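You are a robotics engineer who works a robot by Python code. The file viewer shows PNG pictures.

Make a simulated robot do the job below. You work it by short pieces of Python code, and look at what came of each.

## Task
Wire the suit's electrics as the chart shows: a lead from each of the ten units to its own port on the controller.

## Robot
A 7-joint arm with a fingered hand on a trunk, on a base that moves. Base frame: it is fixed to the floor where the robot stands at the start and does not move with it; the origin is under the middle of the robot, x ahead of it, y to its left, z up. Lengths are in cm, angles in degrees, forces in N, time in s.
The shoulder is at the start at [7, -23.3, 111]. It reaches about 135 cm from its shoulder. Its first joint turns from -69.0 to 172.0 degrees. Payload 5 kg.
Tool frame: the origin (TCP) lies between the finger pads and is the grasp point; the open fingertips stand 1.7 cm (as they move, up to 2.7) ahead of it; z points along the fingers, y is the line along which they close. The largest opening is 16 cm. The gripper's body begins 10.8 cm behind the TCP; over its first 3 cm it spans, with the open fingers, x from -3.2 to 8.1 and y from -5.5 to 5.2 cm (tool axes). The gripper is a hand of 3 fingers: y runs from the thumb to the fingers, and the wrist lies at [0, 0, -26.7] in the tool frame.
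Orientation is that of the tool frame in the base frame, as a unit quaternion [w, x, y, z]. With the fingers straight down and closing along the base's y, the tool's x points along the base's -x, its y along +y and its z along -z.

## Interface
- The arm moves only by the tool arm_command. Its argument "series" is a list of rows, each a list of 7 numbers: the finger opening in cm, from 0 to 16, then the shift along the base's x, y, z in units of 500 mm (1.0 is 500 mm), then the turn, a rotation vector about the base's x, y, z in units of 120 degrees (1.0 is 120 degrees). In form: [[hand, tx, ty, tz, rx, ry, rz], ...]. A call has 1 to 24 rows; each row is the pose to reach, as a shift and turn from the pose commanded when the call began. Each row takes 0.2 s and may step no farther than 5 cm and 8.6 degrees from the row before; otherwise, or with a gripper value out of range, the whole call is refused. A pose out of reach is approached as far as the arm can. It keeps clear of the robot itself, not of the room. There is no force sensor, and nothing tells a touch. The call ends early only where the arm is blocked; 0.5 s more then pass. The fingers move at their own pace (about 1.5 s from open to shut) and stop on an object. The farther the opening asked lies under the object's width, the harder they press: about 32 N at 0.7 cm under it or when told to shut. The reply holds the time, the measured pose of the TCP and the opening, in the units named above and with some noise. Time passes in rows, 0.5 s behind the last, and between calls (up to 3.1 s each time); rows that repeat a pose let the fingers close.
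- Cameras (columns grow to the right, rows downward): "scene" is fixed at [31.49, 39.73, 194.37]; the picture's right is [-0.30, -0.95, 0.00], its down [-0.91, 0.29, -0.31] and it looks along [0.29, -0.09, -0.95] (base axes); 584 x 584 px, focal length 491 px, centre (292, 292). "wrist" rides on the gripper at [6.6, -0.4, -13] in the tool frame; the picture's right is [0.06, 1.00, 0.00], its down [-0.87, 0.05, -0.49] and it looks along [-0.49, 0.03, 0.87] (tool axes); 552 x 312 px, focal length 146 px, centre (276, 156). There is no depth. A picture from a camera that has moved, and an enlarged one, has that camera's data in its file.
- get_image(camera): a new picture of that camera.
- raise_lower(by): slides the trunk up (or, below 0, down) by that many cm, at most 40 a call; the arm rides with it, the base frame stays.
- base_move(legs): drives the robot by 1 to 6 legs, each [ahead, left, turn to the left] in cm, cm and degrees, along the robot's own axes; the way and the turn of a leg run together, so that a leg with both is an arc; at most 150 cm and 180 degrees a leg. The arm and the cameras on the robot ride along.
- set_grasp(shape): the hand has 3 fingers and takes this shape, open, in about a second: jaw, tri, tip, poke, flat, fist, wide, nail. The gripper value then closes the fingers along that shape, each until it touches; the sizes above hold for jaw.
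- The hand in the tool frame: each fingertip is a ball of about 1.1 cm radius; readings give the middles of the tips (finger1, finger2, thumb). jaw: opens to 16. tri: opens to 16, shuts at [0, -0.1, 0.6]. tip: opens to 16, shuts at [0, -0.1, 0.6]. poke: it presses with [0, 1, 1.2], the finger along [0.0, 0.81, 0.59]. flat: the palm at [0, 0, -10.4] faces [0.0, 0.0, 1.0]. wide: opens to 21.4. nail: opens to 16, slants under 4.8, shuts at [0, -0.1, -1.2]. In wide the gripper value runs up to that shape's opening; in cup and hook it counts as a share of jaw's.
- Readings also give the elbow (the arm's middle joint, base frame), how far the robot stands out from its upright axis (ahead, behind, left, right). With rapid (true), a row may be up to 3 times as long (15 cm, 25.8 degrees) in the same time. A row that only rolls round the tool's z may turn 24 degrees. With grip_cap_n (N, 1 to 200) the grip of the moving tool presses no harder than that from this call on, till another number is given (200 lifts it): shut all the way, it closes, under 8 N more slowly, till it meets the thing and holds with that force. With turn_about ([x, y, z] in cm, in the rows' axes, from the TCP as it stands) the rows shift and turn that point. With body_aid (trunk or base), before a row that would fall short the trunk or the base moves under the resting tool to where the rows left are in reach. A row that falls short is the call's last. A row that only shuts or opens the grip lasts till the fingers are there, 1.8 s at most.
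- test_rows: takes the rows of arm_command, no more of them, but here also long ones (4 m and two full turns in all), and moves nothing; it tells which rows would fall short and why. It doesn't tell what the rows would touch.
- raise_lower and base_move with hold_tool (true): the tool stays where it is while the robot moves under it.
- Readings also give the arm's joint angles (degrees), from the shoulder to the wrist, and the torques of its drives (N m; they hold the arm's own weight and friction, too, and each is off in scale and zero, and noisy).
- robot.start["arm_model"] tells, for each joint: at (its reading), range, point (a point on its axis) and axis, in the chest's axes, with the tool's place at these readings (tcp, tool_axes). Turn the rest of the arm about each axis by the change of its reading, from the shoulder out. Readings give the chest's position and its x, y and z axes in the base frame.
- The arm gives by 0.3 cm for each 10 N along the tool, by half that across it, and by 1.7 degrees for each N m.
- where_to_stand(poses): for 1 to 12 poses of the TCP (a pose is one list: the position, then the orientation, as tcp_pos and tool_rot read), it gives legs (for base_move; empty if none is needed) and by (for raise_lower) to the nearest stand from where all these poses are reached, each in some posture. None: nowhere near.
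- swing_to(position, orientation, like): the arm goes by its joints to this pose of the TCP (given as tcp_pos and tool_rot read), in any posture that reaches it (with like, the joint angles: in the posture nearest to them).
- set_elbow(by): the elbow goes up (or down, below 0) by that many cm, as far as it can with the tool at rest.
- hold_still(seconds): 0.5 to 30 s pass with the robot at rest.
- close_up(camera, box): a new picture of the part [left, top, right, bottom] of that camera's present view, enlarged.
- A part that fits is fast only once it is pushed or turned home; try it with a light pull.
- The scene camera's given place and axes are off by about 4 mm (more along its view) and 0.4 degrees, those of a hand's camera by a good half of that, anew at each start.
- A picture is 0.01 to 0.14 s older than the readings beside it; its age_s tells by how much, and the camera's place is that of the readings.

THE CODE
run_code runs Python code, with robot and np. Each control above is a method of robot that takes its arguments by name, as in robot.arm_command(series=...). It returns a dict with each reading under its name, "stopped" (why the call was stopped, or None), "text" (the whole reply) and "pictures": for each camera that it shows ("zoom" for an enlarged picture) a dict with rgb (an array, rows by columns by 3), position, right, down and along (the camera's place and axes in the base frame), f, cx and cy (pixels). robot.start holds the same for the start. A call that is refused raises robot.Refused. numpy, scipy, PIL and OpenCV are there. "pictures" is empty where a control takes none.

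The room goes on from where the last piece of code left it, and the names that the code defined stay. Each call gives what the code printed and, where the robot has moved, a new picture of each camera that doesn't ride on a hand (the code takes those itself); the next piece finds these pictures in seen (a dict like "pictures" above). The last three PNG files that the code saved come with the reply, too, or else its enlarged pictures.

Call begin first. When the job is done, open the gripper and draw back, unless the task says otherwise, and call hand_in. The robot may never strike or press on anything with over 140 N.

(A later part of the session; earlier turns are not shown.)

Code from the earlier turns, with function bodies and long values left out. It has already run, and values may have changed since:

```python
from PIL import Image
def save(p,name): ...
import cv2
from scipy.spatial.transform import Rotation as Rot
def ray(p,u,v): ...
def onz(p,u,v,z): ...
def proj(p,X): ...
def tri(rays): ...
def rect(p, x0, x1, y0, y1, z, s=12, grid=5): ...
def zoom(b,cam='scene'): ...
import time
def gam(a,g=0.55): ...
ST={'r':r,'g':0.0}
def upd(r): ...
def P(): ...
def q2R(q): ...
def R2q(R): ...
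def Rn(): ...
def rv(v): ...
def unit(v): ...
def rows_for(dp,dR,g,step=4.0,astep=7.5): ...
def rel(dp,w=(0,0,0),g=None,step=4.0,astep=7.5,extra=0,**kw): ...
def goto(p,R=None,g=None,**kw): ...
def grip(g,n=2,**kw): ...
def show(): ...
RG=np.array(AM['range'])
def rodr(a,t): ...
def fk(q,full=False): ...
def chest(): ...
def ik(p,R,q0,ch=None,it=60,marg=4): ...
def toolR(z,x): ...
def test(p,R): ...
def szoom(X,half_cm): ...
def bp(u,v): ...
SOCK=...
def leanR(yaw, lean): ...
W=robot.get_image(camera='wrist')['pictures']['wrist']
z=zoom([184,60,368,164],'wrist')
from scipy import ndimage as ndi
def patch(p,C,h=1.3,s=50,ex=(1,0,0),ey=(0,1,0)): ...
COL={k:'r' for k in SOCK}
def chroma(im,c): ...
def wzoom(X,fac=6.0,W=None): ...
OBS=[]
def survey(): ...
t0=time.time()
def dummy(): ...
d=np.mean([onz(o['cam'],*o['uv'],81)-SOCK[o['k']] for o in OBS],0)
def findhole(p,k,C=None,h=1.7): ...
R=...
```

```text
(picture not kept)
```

```python
from scipy.optimize import least_squares
KS=list(SOCK)
def camM(c): return np.stack([c['right'],c['down'],c['along']],1)
def fixcam(c,d):
    M=camM(c);o=dict(c);M2=M@rv(d[3:6])
    o['position']=np.array(c['position'])+M@d[:3];o['right'],o['down'],o['along']=M2.T
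    if len(d)>6:o['f']=c['f']*(1+d[6]/100)
    return o
seenP=[]
for o in OBS:
    if not any(np.allclose(o['P'],s) for s in seenP):
        seenP.append(o['P']);print(o['R'].T@(o['cam']['position']-o['P']),(o['R'].T@camM(o['cam'])).T.ravel().round(4).tolist())
def res(x):
    S=x[6:].reshape(-1,3);out=[]
    for o in OBS:
        c=fixcam(o['cam'],x[:6]);X=S[KS.index(o['k'])]
        out.append((proj(c,X)-o['uv'])*((X-c['position'])@c['along'])/c['f'])
    return np.concatenate(out)
x0=np.r_[np.zeros(6),np.array([SOCK[k] for k in KS]).ravel()]
s=least_squares(res,x0,loss='soft_l1',f_scale=.03);print(s.x[:6]);rr=res(s.x).reshape(-1,2);print('rms',rr.std(0).round(3).tolist(),np.abs(rr).max())
for sp in seenP:
    m=[np.allclose(o['P'],sp) for o in OBS];print(sp,rr[m].mean(0).round(3).tolist(),rr[m].std(0).round(3).tolist())
for k,X in zip(KS,s.x[6:].reshape(-1,3)):print(k,X)
```

```text
[  6.53  -0.37 -13.11] [0.0622, 0.998, -0.0007, -0.8696, 0.0538, -0.4908, -0.4899, 0.0311, 0.8713]
[  6.59  -0.56 -13.05] [0.0633, 0.998, -0.001, -0.8703, 0.0548, -0.4893, -0.4885, 0.0319, 0.8721]
[  6.55  -0.32 -13.11] [0.0625, 0.998, 0.0005, -0.8681, 0.0546, -0.4933, -0.4924, 0.0305, 0.8698]
[  6.47  -0.37 -13.01] [0.0643, 0.9979, 0.0009, -0.8686, 0.0565, -0.4923, -0.4913, 0.0309, 0.8704]
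[  6.51  -0.3  -13.07] [0.0614, 0.9981, -0.0006, -0.8693, 0.0532, -0.4913, -0.4904, 0.0307, 0.871]
[  6.6   -0.47 -12.89] [0.0642, 0.998, -0.0001, -0.8704, 0.0561, -0.4893, -0.4882, 0.0314, 0.8721]
[-0.04 -0.1  -0.36 -0.09  0.03  1.01]
rms [0.067, 0.018] 0.18522373311148968
[67.98 69.64 97.88] [0.108, -0.002] [0.029, 0.005]
[78.2  70.24 97.11] [0.046, 0.0] [0.028, 0.01]
[65.76 69.81 95.03] [-0.038, -0.008] [0.051, 0.026]
[70.12 70.2  95.8 ] [-0.052, 0.004] [0.03, 0.014]
[72.1  68.04 96.14] [0.014, -0.005] [0.023, 0.02]
[69.8  70.09 96.17] [-0.049, 0.005] [0.044, 0.021]
1 [76.08 72.59 82.7 ]
2 [72.27 72.43 82.72]
3 [68.46 72.28 82.71]
4 [64.65 72.13 82.7 ]
5 [60.83 71.98 82.7 ]
6 [76.27 67.77 82.7 ]
7 [72.46 67.63 82.69]
8 [68.65 67.47 82.7 ]
9 [64.83 67.32 82.7 ]
10 [61.02 67.16 82.69]
glove [85.15 80.46 82.43]
mic [77.19 80.21 82.36]
leye [69.18 79.92 82.34]
fan [61.14 79.63 82.29]
bat [53.18 79.17 82.58]
sound [86.04 60.52 82.15]
visor [77.98 60.22 82.24]
reye [69.94 59.89 82.26]
chest [61.91 59.56 82.28]
spk [53.92 59.26 82.39]
at 71 s; pictures: none, as the robot has not moved
```

```python
for o in OBS: o['i']=[np.allclose(o['P'],sp) for sp in seenP].index(True)
NP=len(seenP)
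def res2(x,mode,w=1.0):
    S=x[7+6*NP:].reshape(-1,3);D=x[7:7+6*NP].reshape(-1,6);out=[]
    for o in OBS:
        c=o['cam']
        if mode=='tcp':
            c=dict(c);c['position']=o['P']+o['R']@CP0;c['right'],c['down'],c['along']=(o['R']@CM0).T
        c=fixcam(c,x[:7]+np.r_[D[o['i']],0]);X=S[KS.index(o['k'])]
        out.append((proj(c,X)-o['uv'])*((X-c['position'])@c['along'])/c['f'])
    return np.r_[np.concatenate(out),(D*np.array([.1,.1,.1,.08,.08,.08])*w).ravel()]
CP0=np.mean([o['R'].T@(o['cam']['position']-o['P']) for o in OBS],0)
CM0=Rot.from_matrix(np.mean([o['R'].T@camM(o['cam']) for o in OBS],0)).as_matrix()
for mode in ['cam','tcp']:
    x0=np.r_[np.zeros(7+6*NP),np.array([SOCK[k] for k in KS]).ravel()]
    s=least_squares(res2,x0,args=(mode,),max_nfev=12);rr=res2(s.x,mode)[:2*len(OBS)].reshape(-1,2)
    print(mode,s.x[:7],rr.std(0).round(4).tolist());print(s.x[7:7+6*NP].reshape(-1,6))
    print(s.x[7+6*NP:].reshape(-1,3)[[0,4,5,9,10,14,15,19]])
print([(o['cam']['f'],o['cam']['cx'],o['cam']['cy']) for o in OBS[:16:4]])
```

```text
cam [-0.01 -0.14 -0.29 -0.08  0.21  0.13 -0.02] [0.0011, 0.001]
[[ 0.06 -0.02  0.03 -0.01  0.06 -0.03]
 [ 0.08  0.02  0.03 -0.01  0.02 -0.01]
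 [-0.02 -0.02  0.08  0.09 -0.03 -0.05]
 [-0.02 -0.03 -0.04 -0.03 -0.04  0.09]
 [-0.01  0.    0.    0.    0.01 -0.03]
 [-0.1   0.05 -0.1  -0.03 -0.02  0.04]]
[[76.04 72.65 82.59]
 [60.79 71.82 82.6 ]
 [76.3  67.83 82.58]
 [61.05 67.01 82.59]
 [85.06 80.78 82.18]
 [52.95 79.04 82.19]
 [86.14 60.72 82.18]
 [54.05 58.98 82.19]]
tcp [-0.07 -0.22  0.05 -0.08  0.32 -0.15 -0.01] [0.0011, 0.0009]
[[ 0.09  0.06  0.01 -0.02  0.05  0.01]
 [-0.    0.   -0.    0.07 -0.02 -0.03]
 [ 0.03 -0.02  0.02 -0.07  0.01 -0.01]
 [-0.05 -0.01 -0.   -0.07 -0.04 -0.  ]
 [ 0.03 -0.   -0.04  0.04  0.02  0.07]
 [-0.08 -0.03  0.02  0.04 -0.02 -0.04]]
[[76.08 72.63 82.44]
 [60.94 71.73 82.44]
 [76.36 67.85 82.44]
 [61.22 66.95 82.44]
 [84.99 80.76 82.03]
 [53.12 78.86 82.03]
 [86.18 60.84 82.05]
 [54.3  58.94 82.05]]
[(582.2, 224.8, 171.6), (582.2, 224.8, 171.6), (582.2, 116.4, 45.6), (582.2, 1.2, 624.0)]
at 71 s; pictures: none, as the robot has not moved
```

```python
def avgcam(c,Pp,R):
    c=dict(c);c['position']=(np.array(c['position'])+Pp+R@CP0)/2
    c['right'],c['down'],c['along']=Rot.from_matrix((camM(c)+R@CM0)/2).as_matrix().T
    return c
for o in OBS:o['ac']=avgcam(o['cam'],o['P'],o['R'])
def res3(x):
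    S=x[6+6*NP:].reshape(-1,3);D=x[6:6+6*NP].reshape(-1,6);out=[]
    for o in OBS:
        c=fixcam(o['ac'],x[:6]+D[o['i']]);X=S[KS.index(o['k'])]
        out.append((proj(c,X)-o['uv'])*((X-c['position'])@c['along'])/c['f']/.003)
    return np.r_[np.concatenate(out),(D/np.array([.04,.04,.04,.05,.05,.05])).ravel(),x[:6]/.25,(np.linalg.norm(S[10]-S[14])-32)/.01]
x0=np.r_[np.zeros(6+6*NP),np.array([SOCK[k] for k in KS]).ravel()]
s=least_squares(res3,x0,max_nfev=15);HE=s.x[:6].copy();print(HE)
for k,X in zip(KS,s.x[6+6*NP:].reshape(-1,3)):SOCK[k]=X.copy();print(k,X)
print(np.linalg.norm(SOCK['1']-SOCK['5']),np.linalg.norm(SOCK['1']-SOCK['6']))
CP=CP0+CM0@HE[:3];CM=CM0@rv(HE[3:]);print(CP,CM)
def wfix(p):
    o=fixcam(avgcam(p,P(),Rn()),HE);o['P']=P();o['R']=Rn();return o
goto([70,66,105],leanR(180,0));goto([62,15,102],leanR(180,0));show()
SO=[]
tiles=[]
for k in KS:
    p=None
    for t in tiles:
        w=proj(t,SOCK[k])
        if 60<w[0]<524 and 60<w[1]<524:p=t
    if p is None:p=szoom(SOCK[k],11.5);tiles.append(p)
    C=onz(p,*proj(p,SOCK[k]),SOCK[k][2])
    f=findhole(p,k,C,h=2.0)
    if f is not None:SO.append((k,{x:p[x] for x in p if x!='rgb'},proj(p,f[0])))
print(len(tiles),[(k,(onz(c,*uv,SOCK[k][2])-SOCK[k]).round(2).tolist()) for k,c,uv in SO])
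dummy()
```

```text
[-0.04 -0.19 -0.08 -0.08  0.25  0.01]
1 [76.06 72.63 82.51]
2 [72.26 72.42 82.52]
3 [68.47 72.21 82.52]
4 [64.67 71.99 82.52]
5 [60.88 71.78 82.52]
6 [76.33 67.84 82.51]
7 [72.53 67.63 82.52]
8 [68.74 67.41 82.52]
9 [64.94 67.2  82.52]
10 [61.15 66.99 82.52]
glove [85.01 80.75 82.11]
mic [77.02 80.3  82.11]
leye [69.04 79.85 82.11]
fan [61.05 79.4  82.11]
bat [53.06 78.95 82.11]
sound [86.14 60.79 82.12]
visor [78.15 60.34 82.12]
reye [70.17 59.88 82.12]
chest [62.18 59.43 82.12]
spk [54.19 58.98 82.12]
15.200222243825053 4.800324444661536
[  6.74  -0.45 -13.02] [[ 0.07 -0.87 -0.49]
 [ 1.    0.05  0.04]
 [-0.   -0.49  0.87]]
t 76.1 tcp [62.07, 14.78, 102.1] q [0.001, 0.0, 1.0, -0.004] g 15.9 [[1.48, 8.99, 0.62], [-1.52, 9.1, 0.56], [-0.05, -9.24, 0.47]] 
  j [146.1, 49.5, -130.1, 119.7, -79.6, 31.4, 60.2] elb [30.48, -14.49, 141.71] base [-0.09, 49.65, -0.3] trunk [-50.0, 44.0]
7 [('1', [0.38, 0.16, 0.0]), ('2', [0.36, 0.16, 0.0]), ('3', [0.35, 0.15, 0.0]), ('4', [0.31, 0.15, 0.0]), ('5', [0.29, 0.14, 0.0]), ('6', [0.39, 0.14, 0.0]), ('7', [0.35, 0.12, 0.0]), ('8', [0.33, 0.12, 0.0]), ('9', [0.31, 0.12, 0.0]), ('10', [0.29, 0.12, 0.0]), ('glove', [0.41, 0.2, 0.0]), ('mic', [0.36, 0.19, 0.0]), ('leye', [0.33, 0.19, 0.0]), ('fan', [0.29, 0.18, 0.0]), ('bat', [0.25, 0.17, 0.0]), ('sound', [0.43, 0.1, 0.0]), ('visor', [0.39, 0.09, 0.0]), ('reye', [0.34, 0.08, 0.0]), ('chest', [0.29, 0.08, 0.0]), ('spk', [0.26, 0.08, 0.0])]
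at 76 s; pictures: scene, none.png
```

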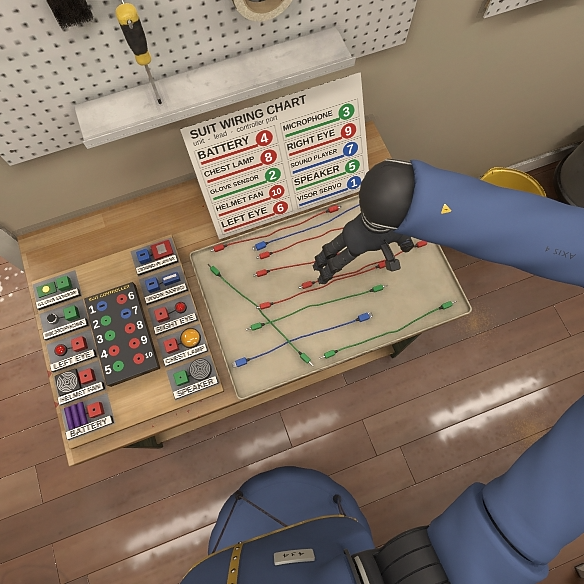

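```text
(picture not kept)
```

```python
def res4(d): return np.r_[np.concatenate([(proj(fixcam(c,d),SOCK[k])-uv)*125/c['f']/.005 for k,c,uv in SO]),d/.5]
s=least_squares(res4,np.zeros(6));SE=s.x.copy();print(SE,(s.fun[:-6]*.005).std())
def sfix(p): return fixcam(p,SE)
def sz(X,h): return sfix(szoom(X,h))
def wz(X,fac=6.0): return wfix(wzoom(X,fac))
goto([66,34,88],leanR(180,-20));show()
a=wz([74,33.5,79],6)
goto([70,34,86],leanR(180,20));show()
b=wz([74,33.5,79],6)
goto([62,15,102],leanR(180,0))
c=sz([74,33.5,79],11.5)
Image.fromarray(np.vstack([a['rgb'],b['rgb']])).resize((1104,1248),Image.BICUBIC).save('a.png');save(c,'c.png')
```

```text
[ 0.03  0.28  0.51 -0.02  0.    0.02] 0.005546660289761914
t 78.7 tcp [66.19, 34.17, 87.85] q [-0.175, 0.001, 0.985, 0.002] g 15.9 [[1.48, 8.99, 0.62], [-1.52, 9.1, 0.56], [-0.05, -9.24, 0.47]] 
  j [123.5, 27.6, -125.7, 105.9, -71.2, 42.2, 70.2] elb [51.11, 2.79, 137.46] base [-0.09, 49.65, -0.3] trunk [-50.0, 44.0]
t 80.9 tcp [69.86, 33.85, 85.87] q [0.175, 0.002, 0.985, -0.001] g 15.9 [[1.48, 8.99, 0.62], [-1.52, 9.1, 0.56], [-0.05, -9.24, 0.47]] 
  j [126.7, 34.3, -124.6, 127.3, -62.0, -3.8, 87.8] elb [46.76, -2.73, 138.3] base [-0.09, 49.65, -0.3] trunk [-50.0, 44.0]
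at 83 s; pictures: scene, a.png, c.png
```

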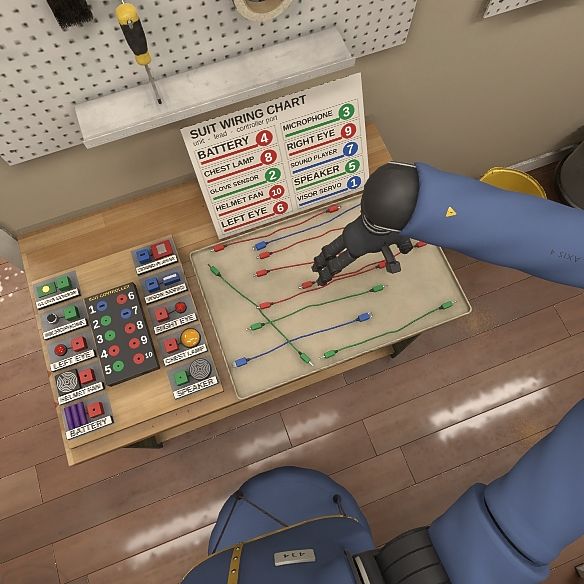

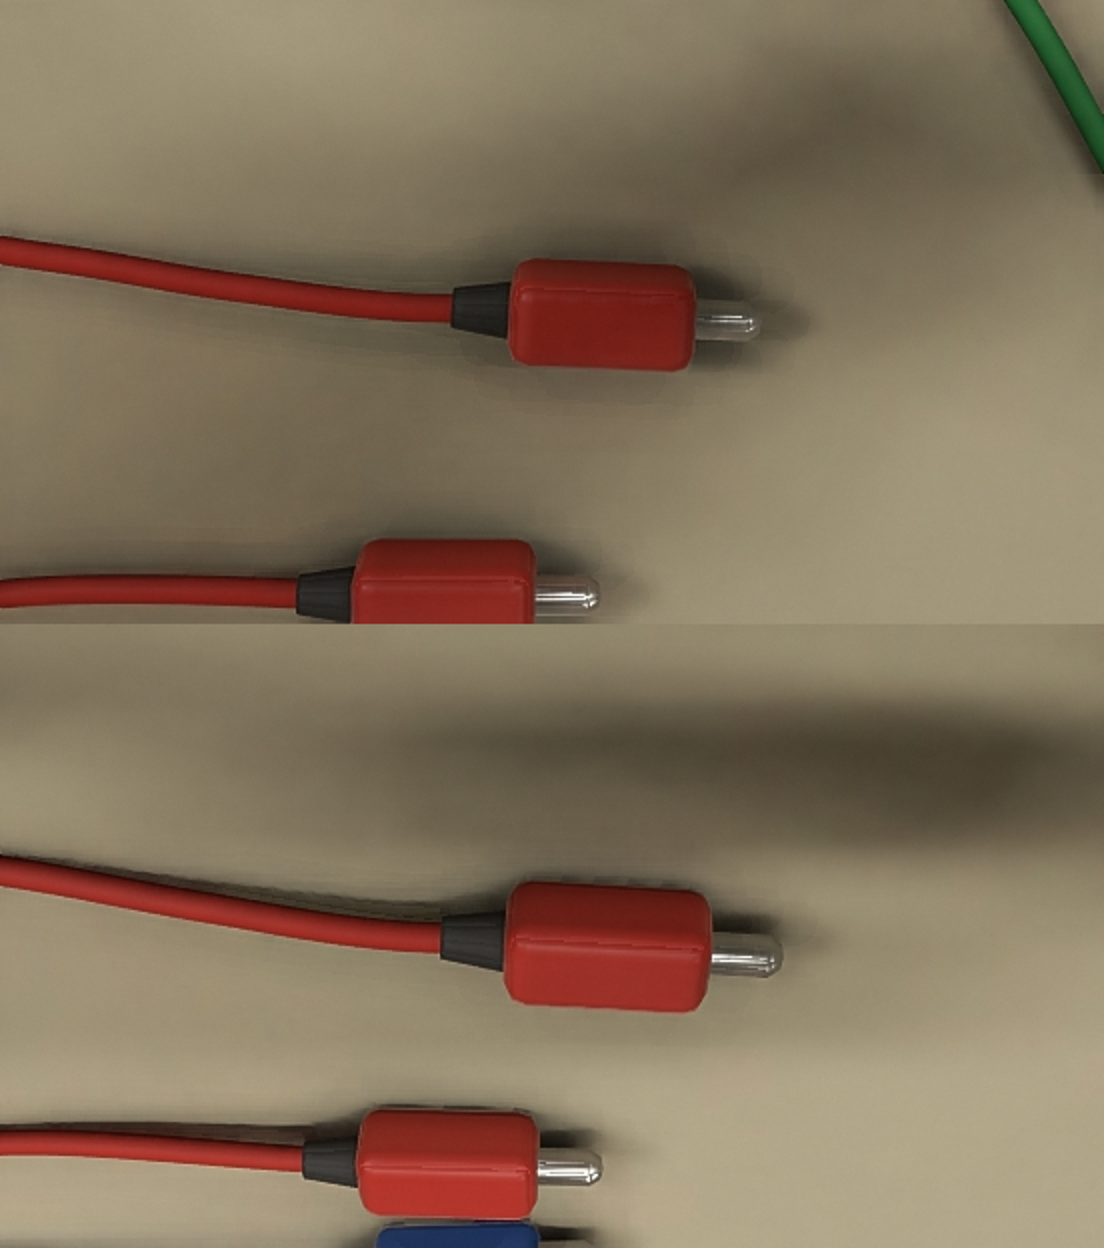

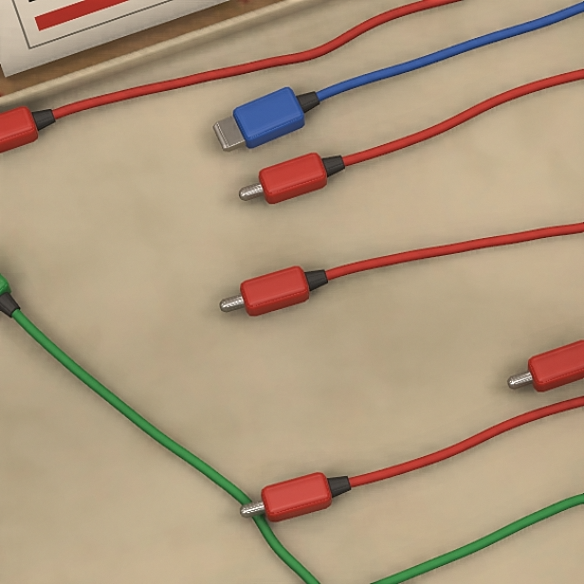

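```python
tp=tri([ray(a,381,161.5),ray(b,391.5,166.5),ray(c,220,306)]);re=tri([ray(a,226,154),ray(b,220.5,157),ray(c,327,277)]);print(tp,re,np.linalg.norm(tp[0]-re[0]))
def cmask(p,col,th=None):
    im=cv2.GaussianBlur(p['rgb'],(0,0),0.7).astype(float)+4;r,g,bb=im[...,0],im[...,1],im[...,2]
    if col=='r': v=(r-g)/(r+g); t=.3
    elif col=='g': v=(g-r)/(g+r); t=.16
    else: v=(bb-r)/(bb+r); t=.16
    return (v>(th or t))&(im.max(2)>28)
CUBE=np.array([[i,j,k] for i in(-1,1) for j in(-1,1) for k in(-1,1)],float)
def sil_dist(p,uv,C,R,dims,rr=.25):
    # signed distance (cm) from pixels to the outline of a rounded box; R columns: axis a, width b, normal n
    V=C+(CUBE*(np.array(dims)/2-rr))@R.T
    # work in a virtual camera that looks at C
    o=np.array(p['position']);w=unit(C-o);D=np.linalg.norm(C-o);e1=unit(np.cross(w,p['down']));e2=np.cross(w,e1)
    d=np.array(p['along'])+np.outer((uv[:,0]-p['cx'])/p['f'],p['right'])+np.outer((uv[:,1]-p['cy'])/p['f'],p['down'])
    q=np.stack([d@e1,d@e2],1)/(d@w)[:,None]*D
    v=np.stack([(V-o)@e1,(V-o)@e2],1)/((V-o)@w)[:,None]*D
    h=v[cv2.convexHull(v.astype(np.float32),returnPoints=False).ravel()]
    A=h;E=np.roll(h,-1,0)-h;Ln=(E**2).sum(1)+1e-12
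    rel_=q[:,None]-A[None];t=np.clip((rel_*E).sum(2)/Ln,0,1)
    dist=np.linalg.norm(rel_-t[...,None]*E,axis=2).min(1)
    cr=E[None,:,0]*rel_[...,1]-E[None,:,1]*rel_[...,0]
    ins=(cr>=0).all(1)|(cr<=0).all(1)
    return np.where(ins,-dist,dist)-rr
def body_contour(p,C,col,openr=.3):
    m=cmask(p,col).astype(np.uint8);s=p['f']/((np.array(C)-p['position'])@p['along'])
    k=int(openr*s)*2+1
    m=ndi.binary_fill_holes(m).astype(np.uint8)
    mo=cv2.morphologyEx(m,cv2.MORPH_OPEN,cv2.getStructuringElement(cv2.MORPH_ELLIPSE,(k,k)))
    lab,n=ndi.label(mo);uv=proj(p,C)
    if n==0:return None
    cs=np.array(ndi.center_of_mass(mo,lab,range(1,n+1)))[:,::-1];i=np.argmin(np.linalg.norm(cs-uv,axis=1))+1
    mm=(cv2.dilate((lab==i).astype(np.uint8),np.ones((5,5),np.uint8))&m)
    big=cv2.resize(mm*255,None,fx=3,fy=3,interpolation=cv2.INTER_LINEAR)>127
    ct=max(cv2.findContours(big.astype(np.uint8),cv2.RETR_EXTERNAL,cv2.CHAIN_APPROX_NONE)[0],key=len)[:,0].astype(float)
    return (ct[::max(1,len(ct)//160)]+.5)/3
C0=(tp[0]+re[0])/2;views=[a,b,c];cts=[body_contour(p,C0,'r') for p in views]
def f(x):
    R=rv([0,0,x[3]])@rv([0,x[8],0]);return np.concatenate([sil_dist(p,ct,x[:3],R,x[4:7],x[7]) for p,ct in zip(views,cts)])
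s=least_squares(f,np.r_[C0,90,2.6,1.5,1.1,.25,0],loss='soft_l1',f_scale=.02);print(s.x,s.fun.std())
```

```text
(array([73.89, 36.45, 79.08]), [np.float64(0.041960117207783254), np.float64(0.014852869480733631), np.float64(0.034539612757211735)]) (array([73.79, 32.1 , 79.2 ]), [np.float64(0.055897141531210844), np.float64(0.005062202487520524), np.float64(0.05181496628217312)]) 4.345048247758391
[73.84 34.2  79.12 89.84  2.55  1.21  1.34  0.32  0.33] 0.02271319292613538
at 83 s; pictures: none, as the robot has not moved
```

```python
ZF=78.5
UP=np.array([0,0,1.])
def azv(az): return np.array([np.cos(np.radians(az)),np.sin(np.radians(az)),0])
def graspR(a,n,th,al=26.5):
    # a: plug axis toward pin, n: plug's upper face normal
    t=np.radians(th);al=np.radians(al)
    z=np.sin(t)*a-np.cos(t)*n;u=np.cos(t)*a+np.sin(t)*n;b=np.cross(z,u)
    return np.stack([np.cos(al)*u-np.sin(al)*b,np.sin(al)*u+np.cos(al)*b,z],1)
MP=np.array([-0.75,-0.05,0.6])
rng=np.random.default_rng(0)
def iks(p,R,base=(0,50,0),dz=0,N=24):
    ch=(np.array([base[0]+.4,base[1]-.3,111+dz]),rv([0,0,base[2]]));out=[]
    for i in range(N):
        q,e=ik(p,R,rng.uniform(RG[:,0],RG[:,1]) if i else ST['r']['joint angles'],ch,it=40,marg=6)
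        if e<1e-3:
            el=ch[1]@fk(q,True)[2][3]+ch[0];out.append((q,el))
    return out
def rep(name,p,R,**kw):
    o=iks(p,R,**kw);o=[x for x in o if x[1][2]>100];print(name,len(o))
    o.sort(key=lambda x:np.max(np.abs(x[0]-RG.mean(1))/(RG[:,1]-RG[:,0])))
    for q,el in o[:3]:print('   ',q.round(0),el.round(0))
rep('left pick',[74,34,79.6],graspR(azv(90),UP,60))
rep('left pick b30',[74,34,79.6],graspR(azv(90),UP,60),base=(0,30,0))
rep('right pick',[74,38,79.6],graspR(azv(-90),UP,60))
rep('right pick b80',[74,38,79.6],graspR(azv(-90),UP,60),base=(0,80,0))
rep('ins n=-x',[76,68,85],graspR(-UP,azv(180),60))
rep('ins n=-x b80',[76,68,85],graspR(-UP,azv(180),60),base=(0,80,0))
rep('ins n=+y',[76,68,85],graspR(-UP,azv(90),60))
rep('ins n=-y',[76,68,85],graspR(-UP,azv(-90),60))
```

```text
left pick 5
    [  94.   60. -111.  105.  -23.   37.  124.] [ 38. -20. 112.]
    [ 110.   54. -138.  106.   -3.   38.  133.] [ 41. -17. 121.]
    [-59. 140.  15. 105.  27.  36. 146.] [ 46.  -8. 131.]
left pick b30 3
    [ 81.  46. -94. 107. -28.  20. 130.] [ 48. -31. 105.]
    [  87.   46. -102.  108.  -22.   21.  133.] [ 49. -31. 108.]
    [  89.   46. -106.  108.  -19.   22.  134.] [ 49. -31. 110.]
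right pick 0
right pick b80 0
ins n=-x 2
    [ 122.   -2. -120.  106.  -60.   -5.   79.] [ 55.  33. 140.]
    [ 110.    3. -106.  104.  -77.  -14.   74.] [ 60.  28. 129.]
ins n=-x b80 7
    [ 111.   35. -110.  123.  -72.  -19.   59.] [ 52.  27. 128.]
    [ 111.   35. -109.  123.  -73.  -19.   59.] [ 52.  27. 127.]
    [ 124.   29. -127.  123.  -57.  -15.   62.] [ 50.  32. 138.]
ins n=+y 0
ins n=-y 7
    [ 98.  21. -96.  98. -56.  13. -34.] [ 60.  10. 119.]
    [ 94.  21. -90.  97. -61.  11. -36.] [ 61.  10. 115.]
    [ 89.  21. -82.  96. -69.   7. -39.] [ 61.  10. 111.]
at 83 s; pictures: none, as the robot has not moved
```

```python
def pinch(w):
    d=2.2+w-0.1;yd=np.sqrt(d*d-1.5**2)
    F=np.array([-1.5,yd/2-.07,.67]);T=np.array([0,-yd/2-.07,.5]);return F,T
def graspR(a,n,th,w=1.25):
    F,T=pinch(w);bt=unit(F-T);zt=unit(np.array([0,0,1.])-bt*bt[2]);ut=np.cross(bt,zt)
    t=np.radians(th);z=np.sin(t)*a-np.cos(t)*n;u=np.cos(t)*a+np.sin(t)*n;b=np.cross(z,u)
    return np.stack([u,b,z],1)@np.stack([ut,bt,zt],1).T
MP=np.array([-0.75,-0.07,0.585])
def Mw(): return P()+Rn()@MP
def gotoM(M,R=None,**kw):
    if R is None:R=Rn()
    return goto(np.array(M)-R@MP,R,**kw)
def tipsW(): return P()+np.array(ST['r']['fingertips'])@Rn().T
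a_=azv(89.8);Cp=np.array([73.84,34.2,79.12]);Mp=Cp-0.6*a_;Mp[2]=ZF+1.1
R=graspR(a_,UP,60);print(R)
print(test(Mp+[0,0,12],R))
gotoM(Mp+[0,0,12],R,g=1.8);gotoM(Mp+[0,0,3],R);gotoM(Mp+[0,0,1.8],R);show();print(tipsW(),Mw())
w=wz(Mp,3);c=sz(Mp+[0,-7,2],14)
save(w,'w.png');save(c,'c.png')
```

```text
[[-0.45  0.89  0.05]
 [ 0.47  0.18  0.86]
 [ 0.76  0.41 -0.5 ]]
every row is in reach
fingertips at the last pose, as now bent (base frame): [[81.4, 36.5, 96.0], [82.7, 35.1, 93.7], [65.8, 32.3, 87.5]]
t 88.1 tcp [73.41, 33.68, 82.26] q [-0.242, 0.469, 0.728, 0.438] g 1.87 [[1.45, 1.88, 0.63], [-1.55, 1.94, 0.58], [-0.05, -1.96, 0.51]] 
  j [96.0, 62.3, -110.1, 109.6, -23.6, 32.3, 126.4] elb [35.7, -21.44, 112.9] base [-0.09, 49.65, -0.3] trunk [-50.5, 43.5]
[[74.49 35.24 83.82]
 [75.87 33.79 81.58]
 [71.71 33.75 81.16]] [73.71 33.82 81.37]
at 88 s; pictures: scene, w.png, c.png
```

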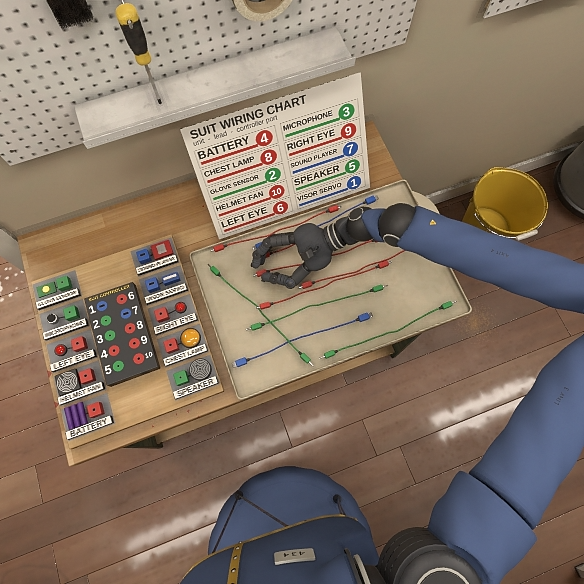

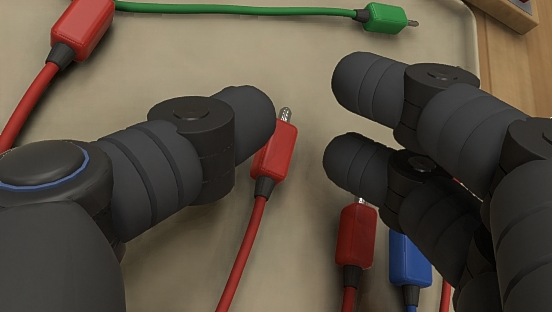

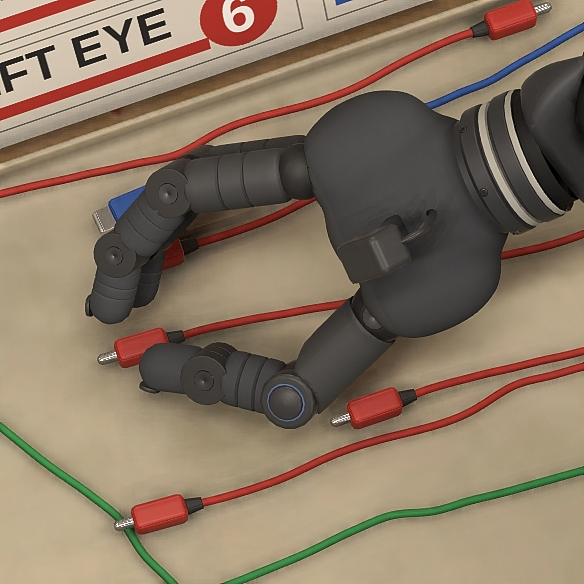

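```python
gotoM(Mp+[0,0,0.7],R,step=.6);gotoM(Mp+[0,0,0.2],R,step=.3);print(tipsW(),Mw())
w0=wz(Mp,4)
rel([0,0,-.15],g=1.1,extra=2);print(ST['r']['grip_width'],tipsW())
r=grip(0,3,grip_cap_n=12);show();print(tipsW())
w1=wz(Mp,4)
rel([0,0,2],step=.5);show()
w2=wz(Mw(),4);c=sz(Mw(),8)
Image.fromarray(gam(np.vstack([w0['rgb'],w1['rgb'],w2['rgb']]),.75)).save('w.png');save(c,'c.png')
```

```text
[[74.56 35.01 82.16]
 [75.94 33.58 79.92]
 [71.83 33.52 79.62]] [73.79 33.59 79.71]
1.15 [[73.65 34.68 81.96]
 [75.65 33.47 79.83]
 [72.34 33.52 79.87]]
t 92.1 tcp [73.51, 33.46, 80.53] q [-0.243, 0.469, 0.728, 0.437] g 0.8 [[1.45, 0.9, 0.49], [-1.54, 1.5, 0.61], [-0.04, -1.2, 0.38]] 
  j [93.7, 62.0, -110.1, 108.8, -22.8, 31.8, 124.9] elb [36.17, -21.56, 112.6] base [-0.09, 49.65, -0.3] trunk [-50.5, 43.5]
[[73.7  34.73 81.76]
 [75.57 33.53 79.66]
 [72.47 33.56 79.82]]
t 93.4 tcp [73.55, 33.63, 82.36] q [-0.243, 0.469, 0.728, 0.437] g 0.5 [[1.52, 0.55, 0.28], [-1.54, 1.5, 0.61], [0.03, -1.18, 0.38]] 
  j [94.6, 62.4, -109.0, 109.4, -24.1, 32.1, 125.9] elb [35.91, -22.02, 113.03] base [-0.09, 49.65, -0.3] trunk [-50.5, 43.5]
at 93 s; pictures: scene, w.png, c.png
```

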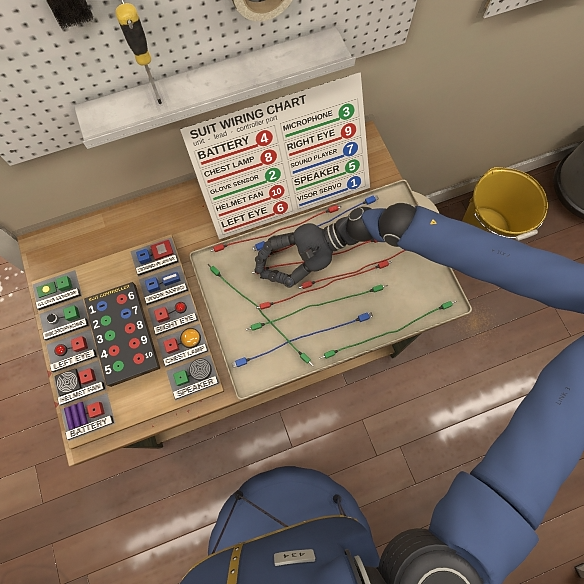

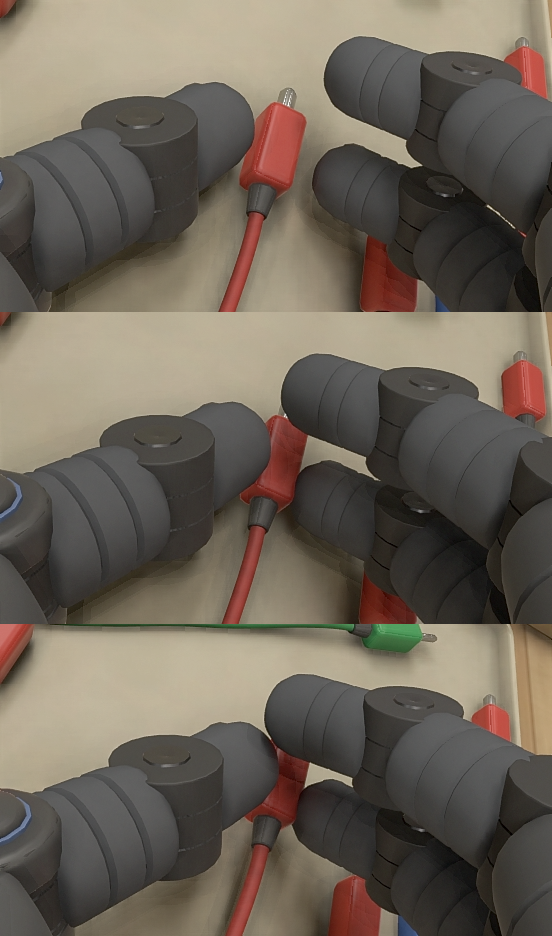

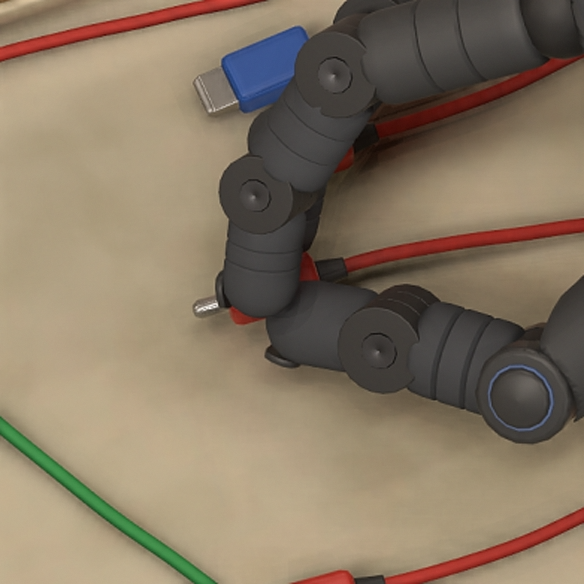

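```python
rel([0,0,10],step=2)
Ri=graspR(-UP,azv(180),60)
gotoM([70,32,94],Ri,step=2,astep=5);show()
w2=wz(Mw(),4);c=sz(Mw(),18)
save(w2,'w.png');save(c,'c.png')
W=robot.get_image(camera='wrist')['pictures']['wrist'];save(W,'W.png')
```

```text
t 101.4 tcp [69.09, 31.92, 93.96] q [0.254, -0.228, 0.939, -0.036] g 0.28 [[1.52, 0.42, 0.34], [-1.53, 1.38, 0.62], [0.03, -1.18, 0.38]] 
  j [133.2, 40.8, -122.6, 133.5, -62.8, -8.3, 60.5] elb [40.91, -8.12, 140.57] base [-0.09, 49.65, -0.3] trunk [-50.5, 43.5]
at 101 s; pictures: scene, w.png, c.png, W.png
```

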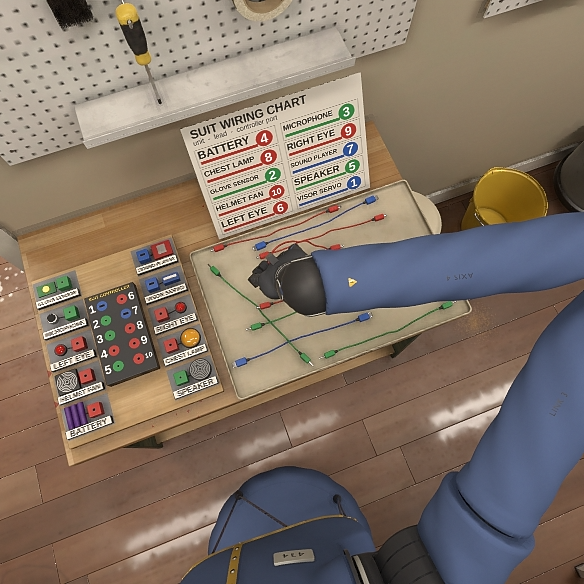

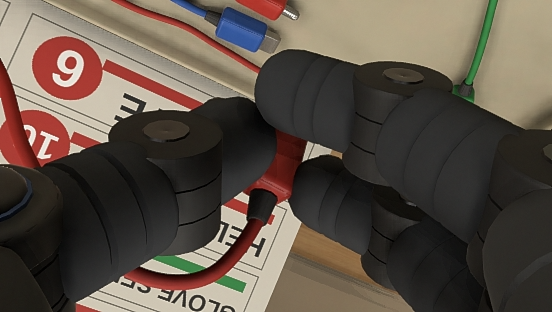

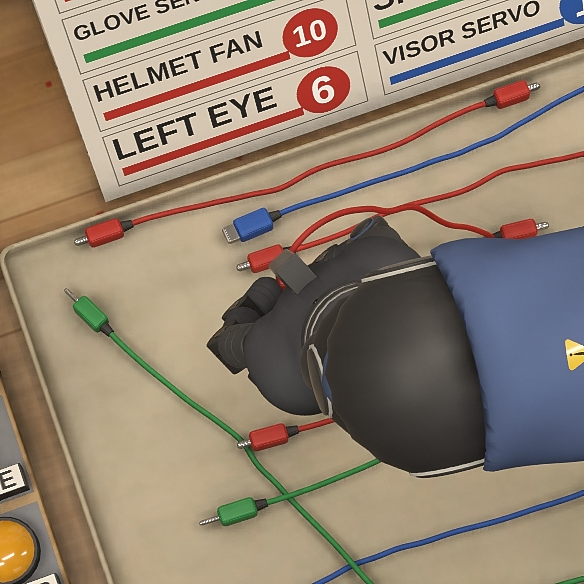

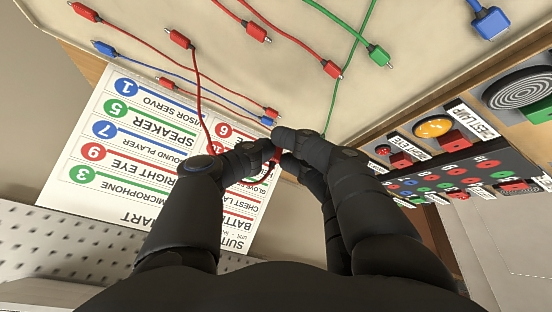

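```python
Rp=toolR((0,1,0),(-1,0,-.3))
gotoM([66,36,98],Rp,step=3,astep=6);show()
c1=sz(Mw()+Rn()[:,2],5);w1=wz(Mw(),6)
Rp2=toolR((0,1,0),(0.2,0,-1))
gotoM([66,36,98],Rp2,step=3,astep=6);show()
c2=sz(Mw()+Rn()[:,2],5);w2=wz(Mw(),6)
Image.fromarray(gam(np.hstack([c1['rgb'],c2['rgb']]),.75)).save('c.png')
Image.fromarray(gam(np.hstack([w1['rgb'],w2['rgb']]),.75)).save('w.png')
```

```text
t 105.1 tcp [65.24, 35.18, 97.88] q [0.106, -0.1, 0.699, 0.7] g 0.28 [[1.52, 0.42, 0.34], [-1.53, 1.38, 0.62], [0.03, -1.18, 0.38]] 
  j [96.4, 70.5, -114.6, 118.6, 10.6, 42.8, 63.4] elb [28.86, -25.4, 112.38] base [-0.09, 49.65, -0.3] trunk [-50.5, 43.5]
t 108.5 tcp [66.09, 35.48, 97.36] q [-0.548, 0.549, -0.448, -0.445] g 0.02 [[1.53, 0.27, 0.39], [-1.43, 1.5, 0.63], [-0.01, -1.1, 0.42]] 
  j [104.8, 67.9, -125.2, 117.5, 16.5, 42.8, -18.9] elb [30.08, -24.68, 114.61] base [-0.09, 49.65, -0.3] trunk [-50.5, 43.5]
at 109 s; pictures: scene, c.png, w.png
```

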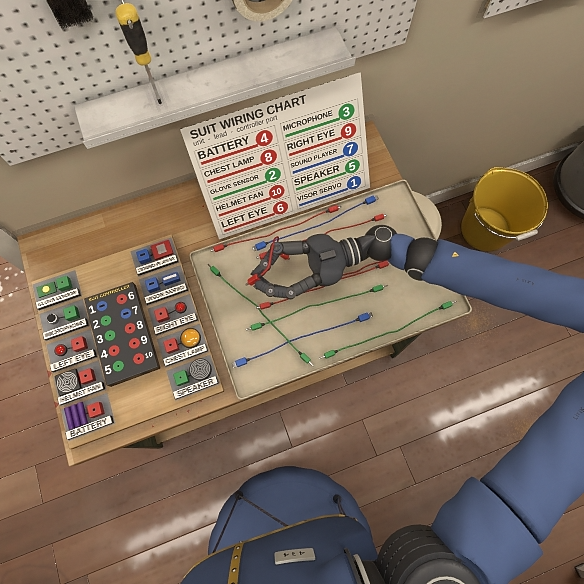

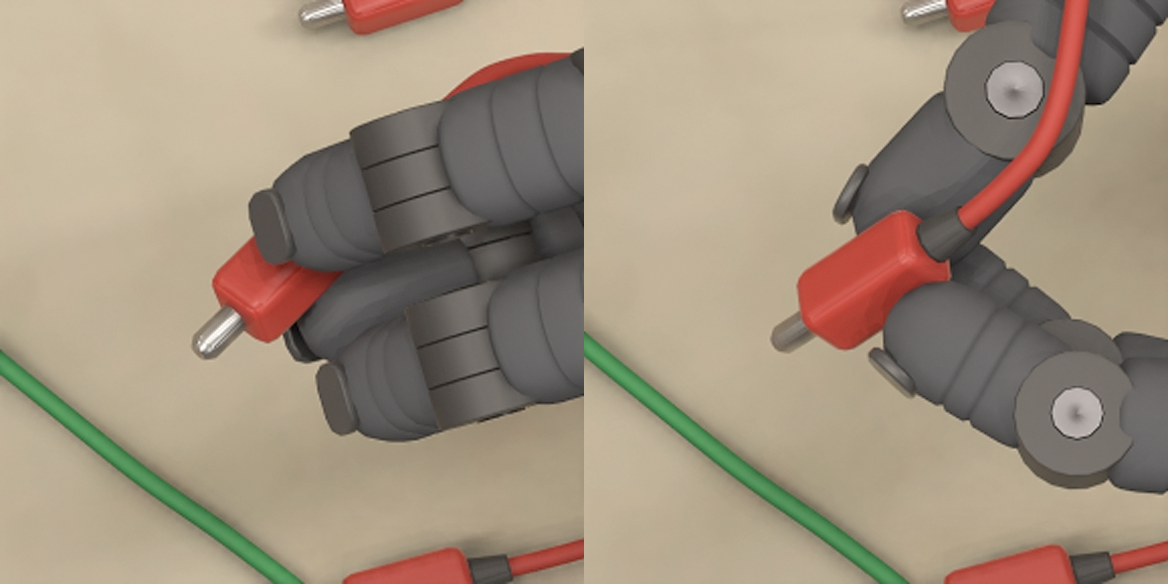

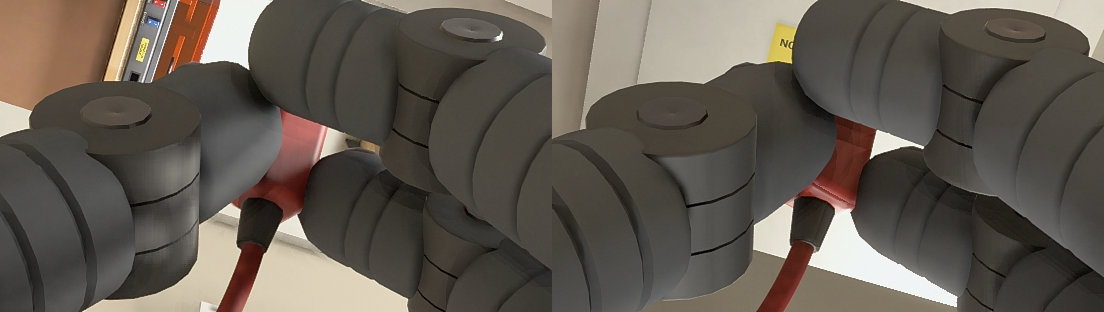

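```python
DIM={'r':(2.55,1.27,1.27),'g':(2.55,1.27,1.27),'b':(2.55,1.8,1.1)}
PIN={'r':(.92,.27),'g':(1.4,.18),'b':(.9,.22)}
def totool(p,Pp,R):
    o=dict(p);o['position']=R.T@(np.array(p['position'])-Pp)
    for k in('right','down','along'):o[k]=R.T@np.array(p[k])
    return o
def wtool(p):
    o=dict(p);o['position']=CP.copy();o['right'],o['down'],o['along']=CM.T;return o
def edgepts(p,C,col,rad=2.2,openr=.24):
    # outline points of the coloured body near C, and whether each borders on the background
    m=cmask(p,col).astype(np.uint8);s=p['f']/((np.array(C)-p['position'])@p['along']);uv=proj(p,C)
    k=int(openr*s)*2+1
    m=cv2.morphologyEx(m,cv2.MORPH_CLOSE,np.ones((3,3),np.uint8));m=ndi.binary_fill_holes(m).astype(np.uint8)
    mo=cv2.morphologyEx(m,cv2.MORPH_OPEN,cv2.getStructuringElement(cv2.MORPH_ELLIPSE,(k,k)))
    lab,n=ndi.label(mo)
    if n==0:return np.zeros((0,2)),np.zeros(0,bool)
    cs=np.array(ndi.center_of_mass(mo,lab,range(1,n+1)))[:,::-1];i=np.argmin(np.linalg.norm(cs-uv,axis=1))+1
    kk=int(.12*s)*2+1
    mm=(cv2.dilate((lab==i).astype(np.uint8),np.ones((kk,kk),np.uint8))&m)
    big=cv2.resize(cv2.GaussianBlur(mm*255,(0,0),.8),None,fx=3,fy=3,interpolation=cv2.INTER_LINEAR)>127
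    ct=max(cv2.findContours(big.astype(np.uint8),cv2.RETR_EXTERNAL,cv2.CHAIN_APPROX_NONE)[0],key=len)[:,0].astype(float)
    ct=(ct[::max(1,len(ct)//140)]+.5)/3
    tg=np.roll(ct,-2,0)-np.roll(ct,2,0);nr=np.stack([tg[:,1],-tg[:,0]],1);nr/=np.linalg.norm(nr,axis=1)[:,None]+1e-9
    if np.mean(((ct-ct.mean(0))*nr).sum(1))<0:nr=-nr
    im=cv2.GaussianBlur(p['rgb'],(0,0),1).astype(float)
    o=np.clip((ct+nr*max(4,.09*s)).astype(int),0,[im.shape[1]-1,im.shape[0]-1]);px=im[o[:,1],o[:,0]]
    free=(px.mean(1)>85)&(px[:,0]-px[:,2]>14)&~cmask(p,col)[o[:,1],o[:,0]]
    return ct,free
def plugR(a,n): a=unit(a);n=unit(n-a*(a@n));return np.stack([a,np.cross(n,a),n],1)
def fitplug(views,C,R,col,prior=(.5,25),pts=(),off=None,dims=None,rr=.28,extra=None,ep=None):
    dims=dims or DIM[col];off=off or [0]*len(views)
    EP=ep or [edgepts(p,C,col) for p in views]
    def f(x):
        Cc=C+x[:3];Rr=R@rv(x[3:6]);out=[x[:3]/prior[0],x[3:6]/np.array(prior[1])]
        for j,(p,(ct,fr)) in enumerate(zip(views,EP)):
            dd=x[6+2*j:8+2*j];out.append(dd/max(off[j],.003));sh=dd[0]*np.array(p['right'])+dd[1]*np.array(p['down'])
            if len(ct):
                d=sil_dist(p,ct,Cc+sh,Rr,dims,rr);d=np.where(fr,d,np.maximum(d,0));d=d/.03
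                out.append(np.sign(d)*np.sqrt(2*(np.sqrt(1+d*d)-1))*.5)
            for (jj,L,uv) in pts:
                if jj==j:
                    X=Cc+sh+Rr[:,0]*L;out.append((proj(p,X)-uv)*((X-p['position'])@p['along'])/p['f']/.015)
        if extra:out.append(extra(Cc,Rr))
        return np.concatenate(out)
    s=least_squares(f,np.zeros(6+2*len(views)),x_scale=[.1]*3+[5]*3+[.05]*2*len(views),diff_step=None)
    return C+s.x[:3],R@rv(s.x[3:6]),EP,s
def overlay(p,C,R,col,ep=None,g=.75,dims=None):
    im=gam(p['rgb'],g).copy();dims=dims or DIM[col]
    sph=np.array([[np.cos(u)*np.cos(v),np.sin(u)*np.cos(v),np.sin(v)] for u in np.arange(0,6.28,.4) for v in np.arange(-1.5,1.6,.3)])
    def hull(V,c):
        h=cv2.convexHull(((proj(p,V)-.5)*16).astype(np.int32));cv2.polylines(im,[h],True,c,1,cv2.LINE_AA,4)
    hull((C+(CUBE*(np.array(dims)/2-.28))@R.T)[:,None].repeat(len(sph),1).reshape(-1,3)+np.tile(sph*.28,(8,1)),(255,255,0))
    L,r=PIN[col];h=dims[0]/2
    if col=='b': hull(C+(CUBE*[L/2,.6,r]+[h+L/2,0,0])@R.T,(0,255,255))
    else: hull(np.vstack([C+R[:,0]*(h+L-r)+sph*r,C+R[:,0]*h+(sph*[0,1,1]*r)@R.T]),(0,255,255))
    hull(np.vstack([C-R[:,0]*h+(sph*[0,1,1]*.38)@R.T,C-R[:,0]*(h+.8)+(sph*[0,1,1]*.27)@R.T]),(255,0,255))
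    if ep is not None:
        for q,fr in zip(*ep):
            if fr:cv2.circle(im,(int(q[0]),int(q[1])),1,(0,255,0),-1)
    return im
V=[totool(c1,np.array([65.24,35.18,97.88]),q2R([0.106,-0.1,0.699,0.7])),totool(c2,P(),Rn())]
Rg=graspR(azv(90),UP,60);Ct0=MP+Rg.T@(0.6*azv(90)-.5*UP);Rt0=Rg.T@plugR(azv(90),UP)
Ct,Rt,EP,s=fitplug(V,Ct0,Rt0,'r',off=[.05,.05]);print(Ct0,Ct,s.x,s.cost);print(Rt0,Rt)
Image.fromarray(np.hstack([overlay(p,Ct,Rt,'r',e) for p,e in zip(V,EP)])).save('c.png')
Image.fromarray(np.hstack([overlay(wtool(p),Ct,Rt,'r') for p in(w1,w2)])).save('w.png')
```

```text
[-0.85 -0.16  1.35] [-0.86  0.09  1.56] [-0.01  0.25  0.2   6.31 -0.9   0.13  0.03 -0.01 -0.03  0.01] 10.633326709967953
[[ 0.47  0.45  0.76]
 [ 0.18 -0.89  0.41]
 [ 0.86 -0.05 -0.5 ]] [[ 0.48  0.53  0.7 ]
 [ 0.19 -0.84  0.5 ]
 [ 0.86 -0.11 -0.5 ]]
at 109 s; pictures: c.png, w.png
```

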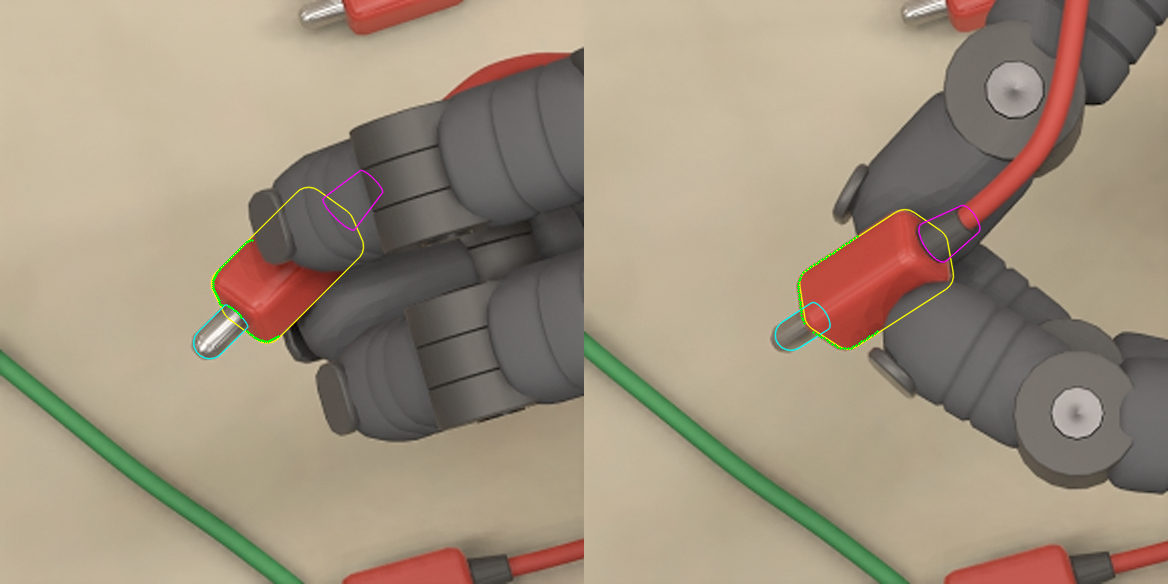

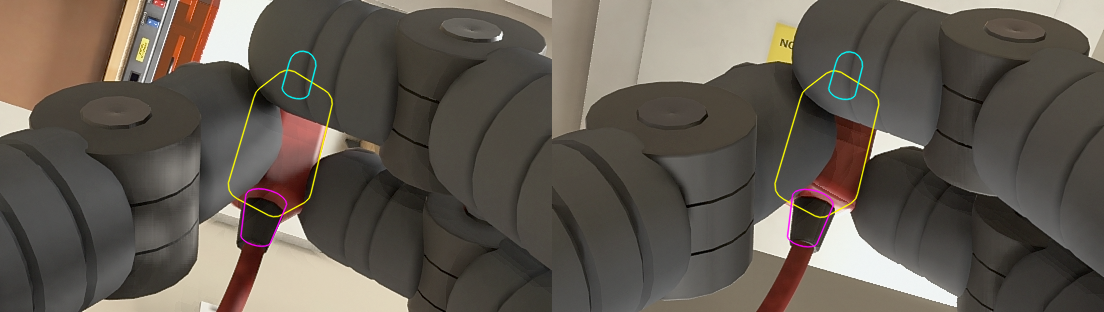

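```python
t0=time.time()
def best(p,R,base,dz,seeds):
    ch=(np.array([base[0]+.4,base[1]-.3,111+dz]),rv([0,0,base[2]]));o=[]
    for q0 in seeds:
        q,e=ik(p,R,q0,ch,it=60,marg=5)
        if e<1e-3:
            pts=fk(q,True)[2]@ch[1].T+ch[0];o.append((q.round(0),pts[3].round(0)))
    return o
seeds=[[130,10,-115,100,-50,40,0],[130,10,-115,100,-60,80,-60],[100,10,-100,80,-40,80,-60],[150,10,-130,80,-20,90,-60]]
for az in(-90,-60):
  for th in(50,60):
    for base in[(0,50,0),(0,80,0),(5,100,0),(5,100,-25)]:
      for dz in(0,25):
        o=best([70,45,79.6],graspR(azv(az),UP,th),base,dz,seeds)
        print(az,th,base,dz,o[:1])
print(time.time()-t0)
```

```text
-90 50 (0, 50, 0) 0 []
-90 50 (0, 50, 0) 25 []
-90 50 (0, 80, 0) 0 []
-90 50 (0, 80, 0) 25 []
-90 50 (5, 100, 0) 0 []
-90 50 (5, 100, 0) 25 []
-90 50 (5, 100, -25) 0 []
-90 50 (5, 100, -25) 25 []
-90 60 (0, 50, 0) 0 []
-90 60 (0, 50, 0) 25 []
-90 60 (0, 80, 0) 0 []
-90 60 (0, 80, 0) 25 []
-90 60 (5, 100, 0) 0 []
-90 60 (5, 100, 0) 25 []
-90 60 (5, 100, -25) 0 []
-90 60 (5, 100, -25) 25 []
-60 50 (0, 50, 0) 0 [(array([ 124.,  -18., -140.,  108.,  -76.,   13.,  -39.]), array([ 52.,  47., 138.]))]
-60 50 (0, 50, 0) 25 []
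-60 50 (0, 80, 0) 0 []
-60 50 (0, 80, 0) 25 []
-60 50 (5, 100, 0) 0 []
-60 50 (5, 100, 0) 25 []
-60 50 (5, 100, -25) 0 [(array([ 120.,   11., -142.,  115.,  -74.,  -25.,  -70.]), array([ 43.,  48., 136.]))]
-60 50 (5, 100, -25) 25 [(array([  94.,   10., -142.,   99.,  -74.,  -41.,  -70.]), array([ 49.,  46., 138.]))]
-60 60 (0, 50, 0) 0 []
-60 60 (0, 50, 0) 25 []
-60 60 (0, 80, 0) 0 []
-60 60 (0, 80, 0) 25 []
-60 60 (5, 100, 0) 0 []
-60 60 (5, 100, 0) 25 []
-60 60 (5, 100, -25) 0 []
-60 60 (5, 100, -25) 25 []
5.686385154724121
at 109 s; pictures: none, as the robot has not moved
```

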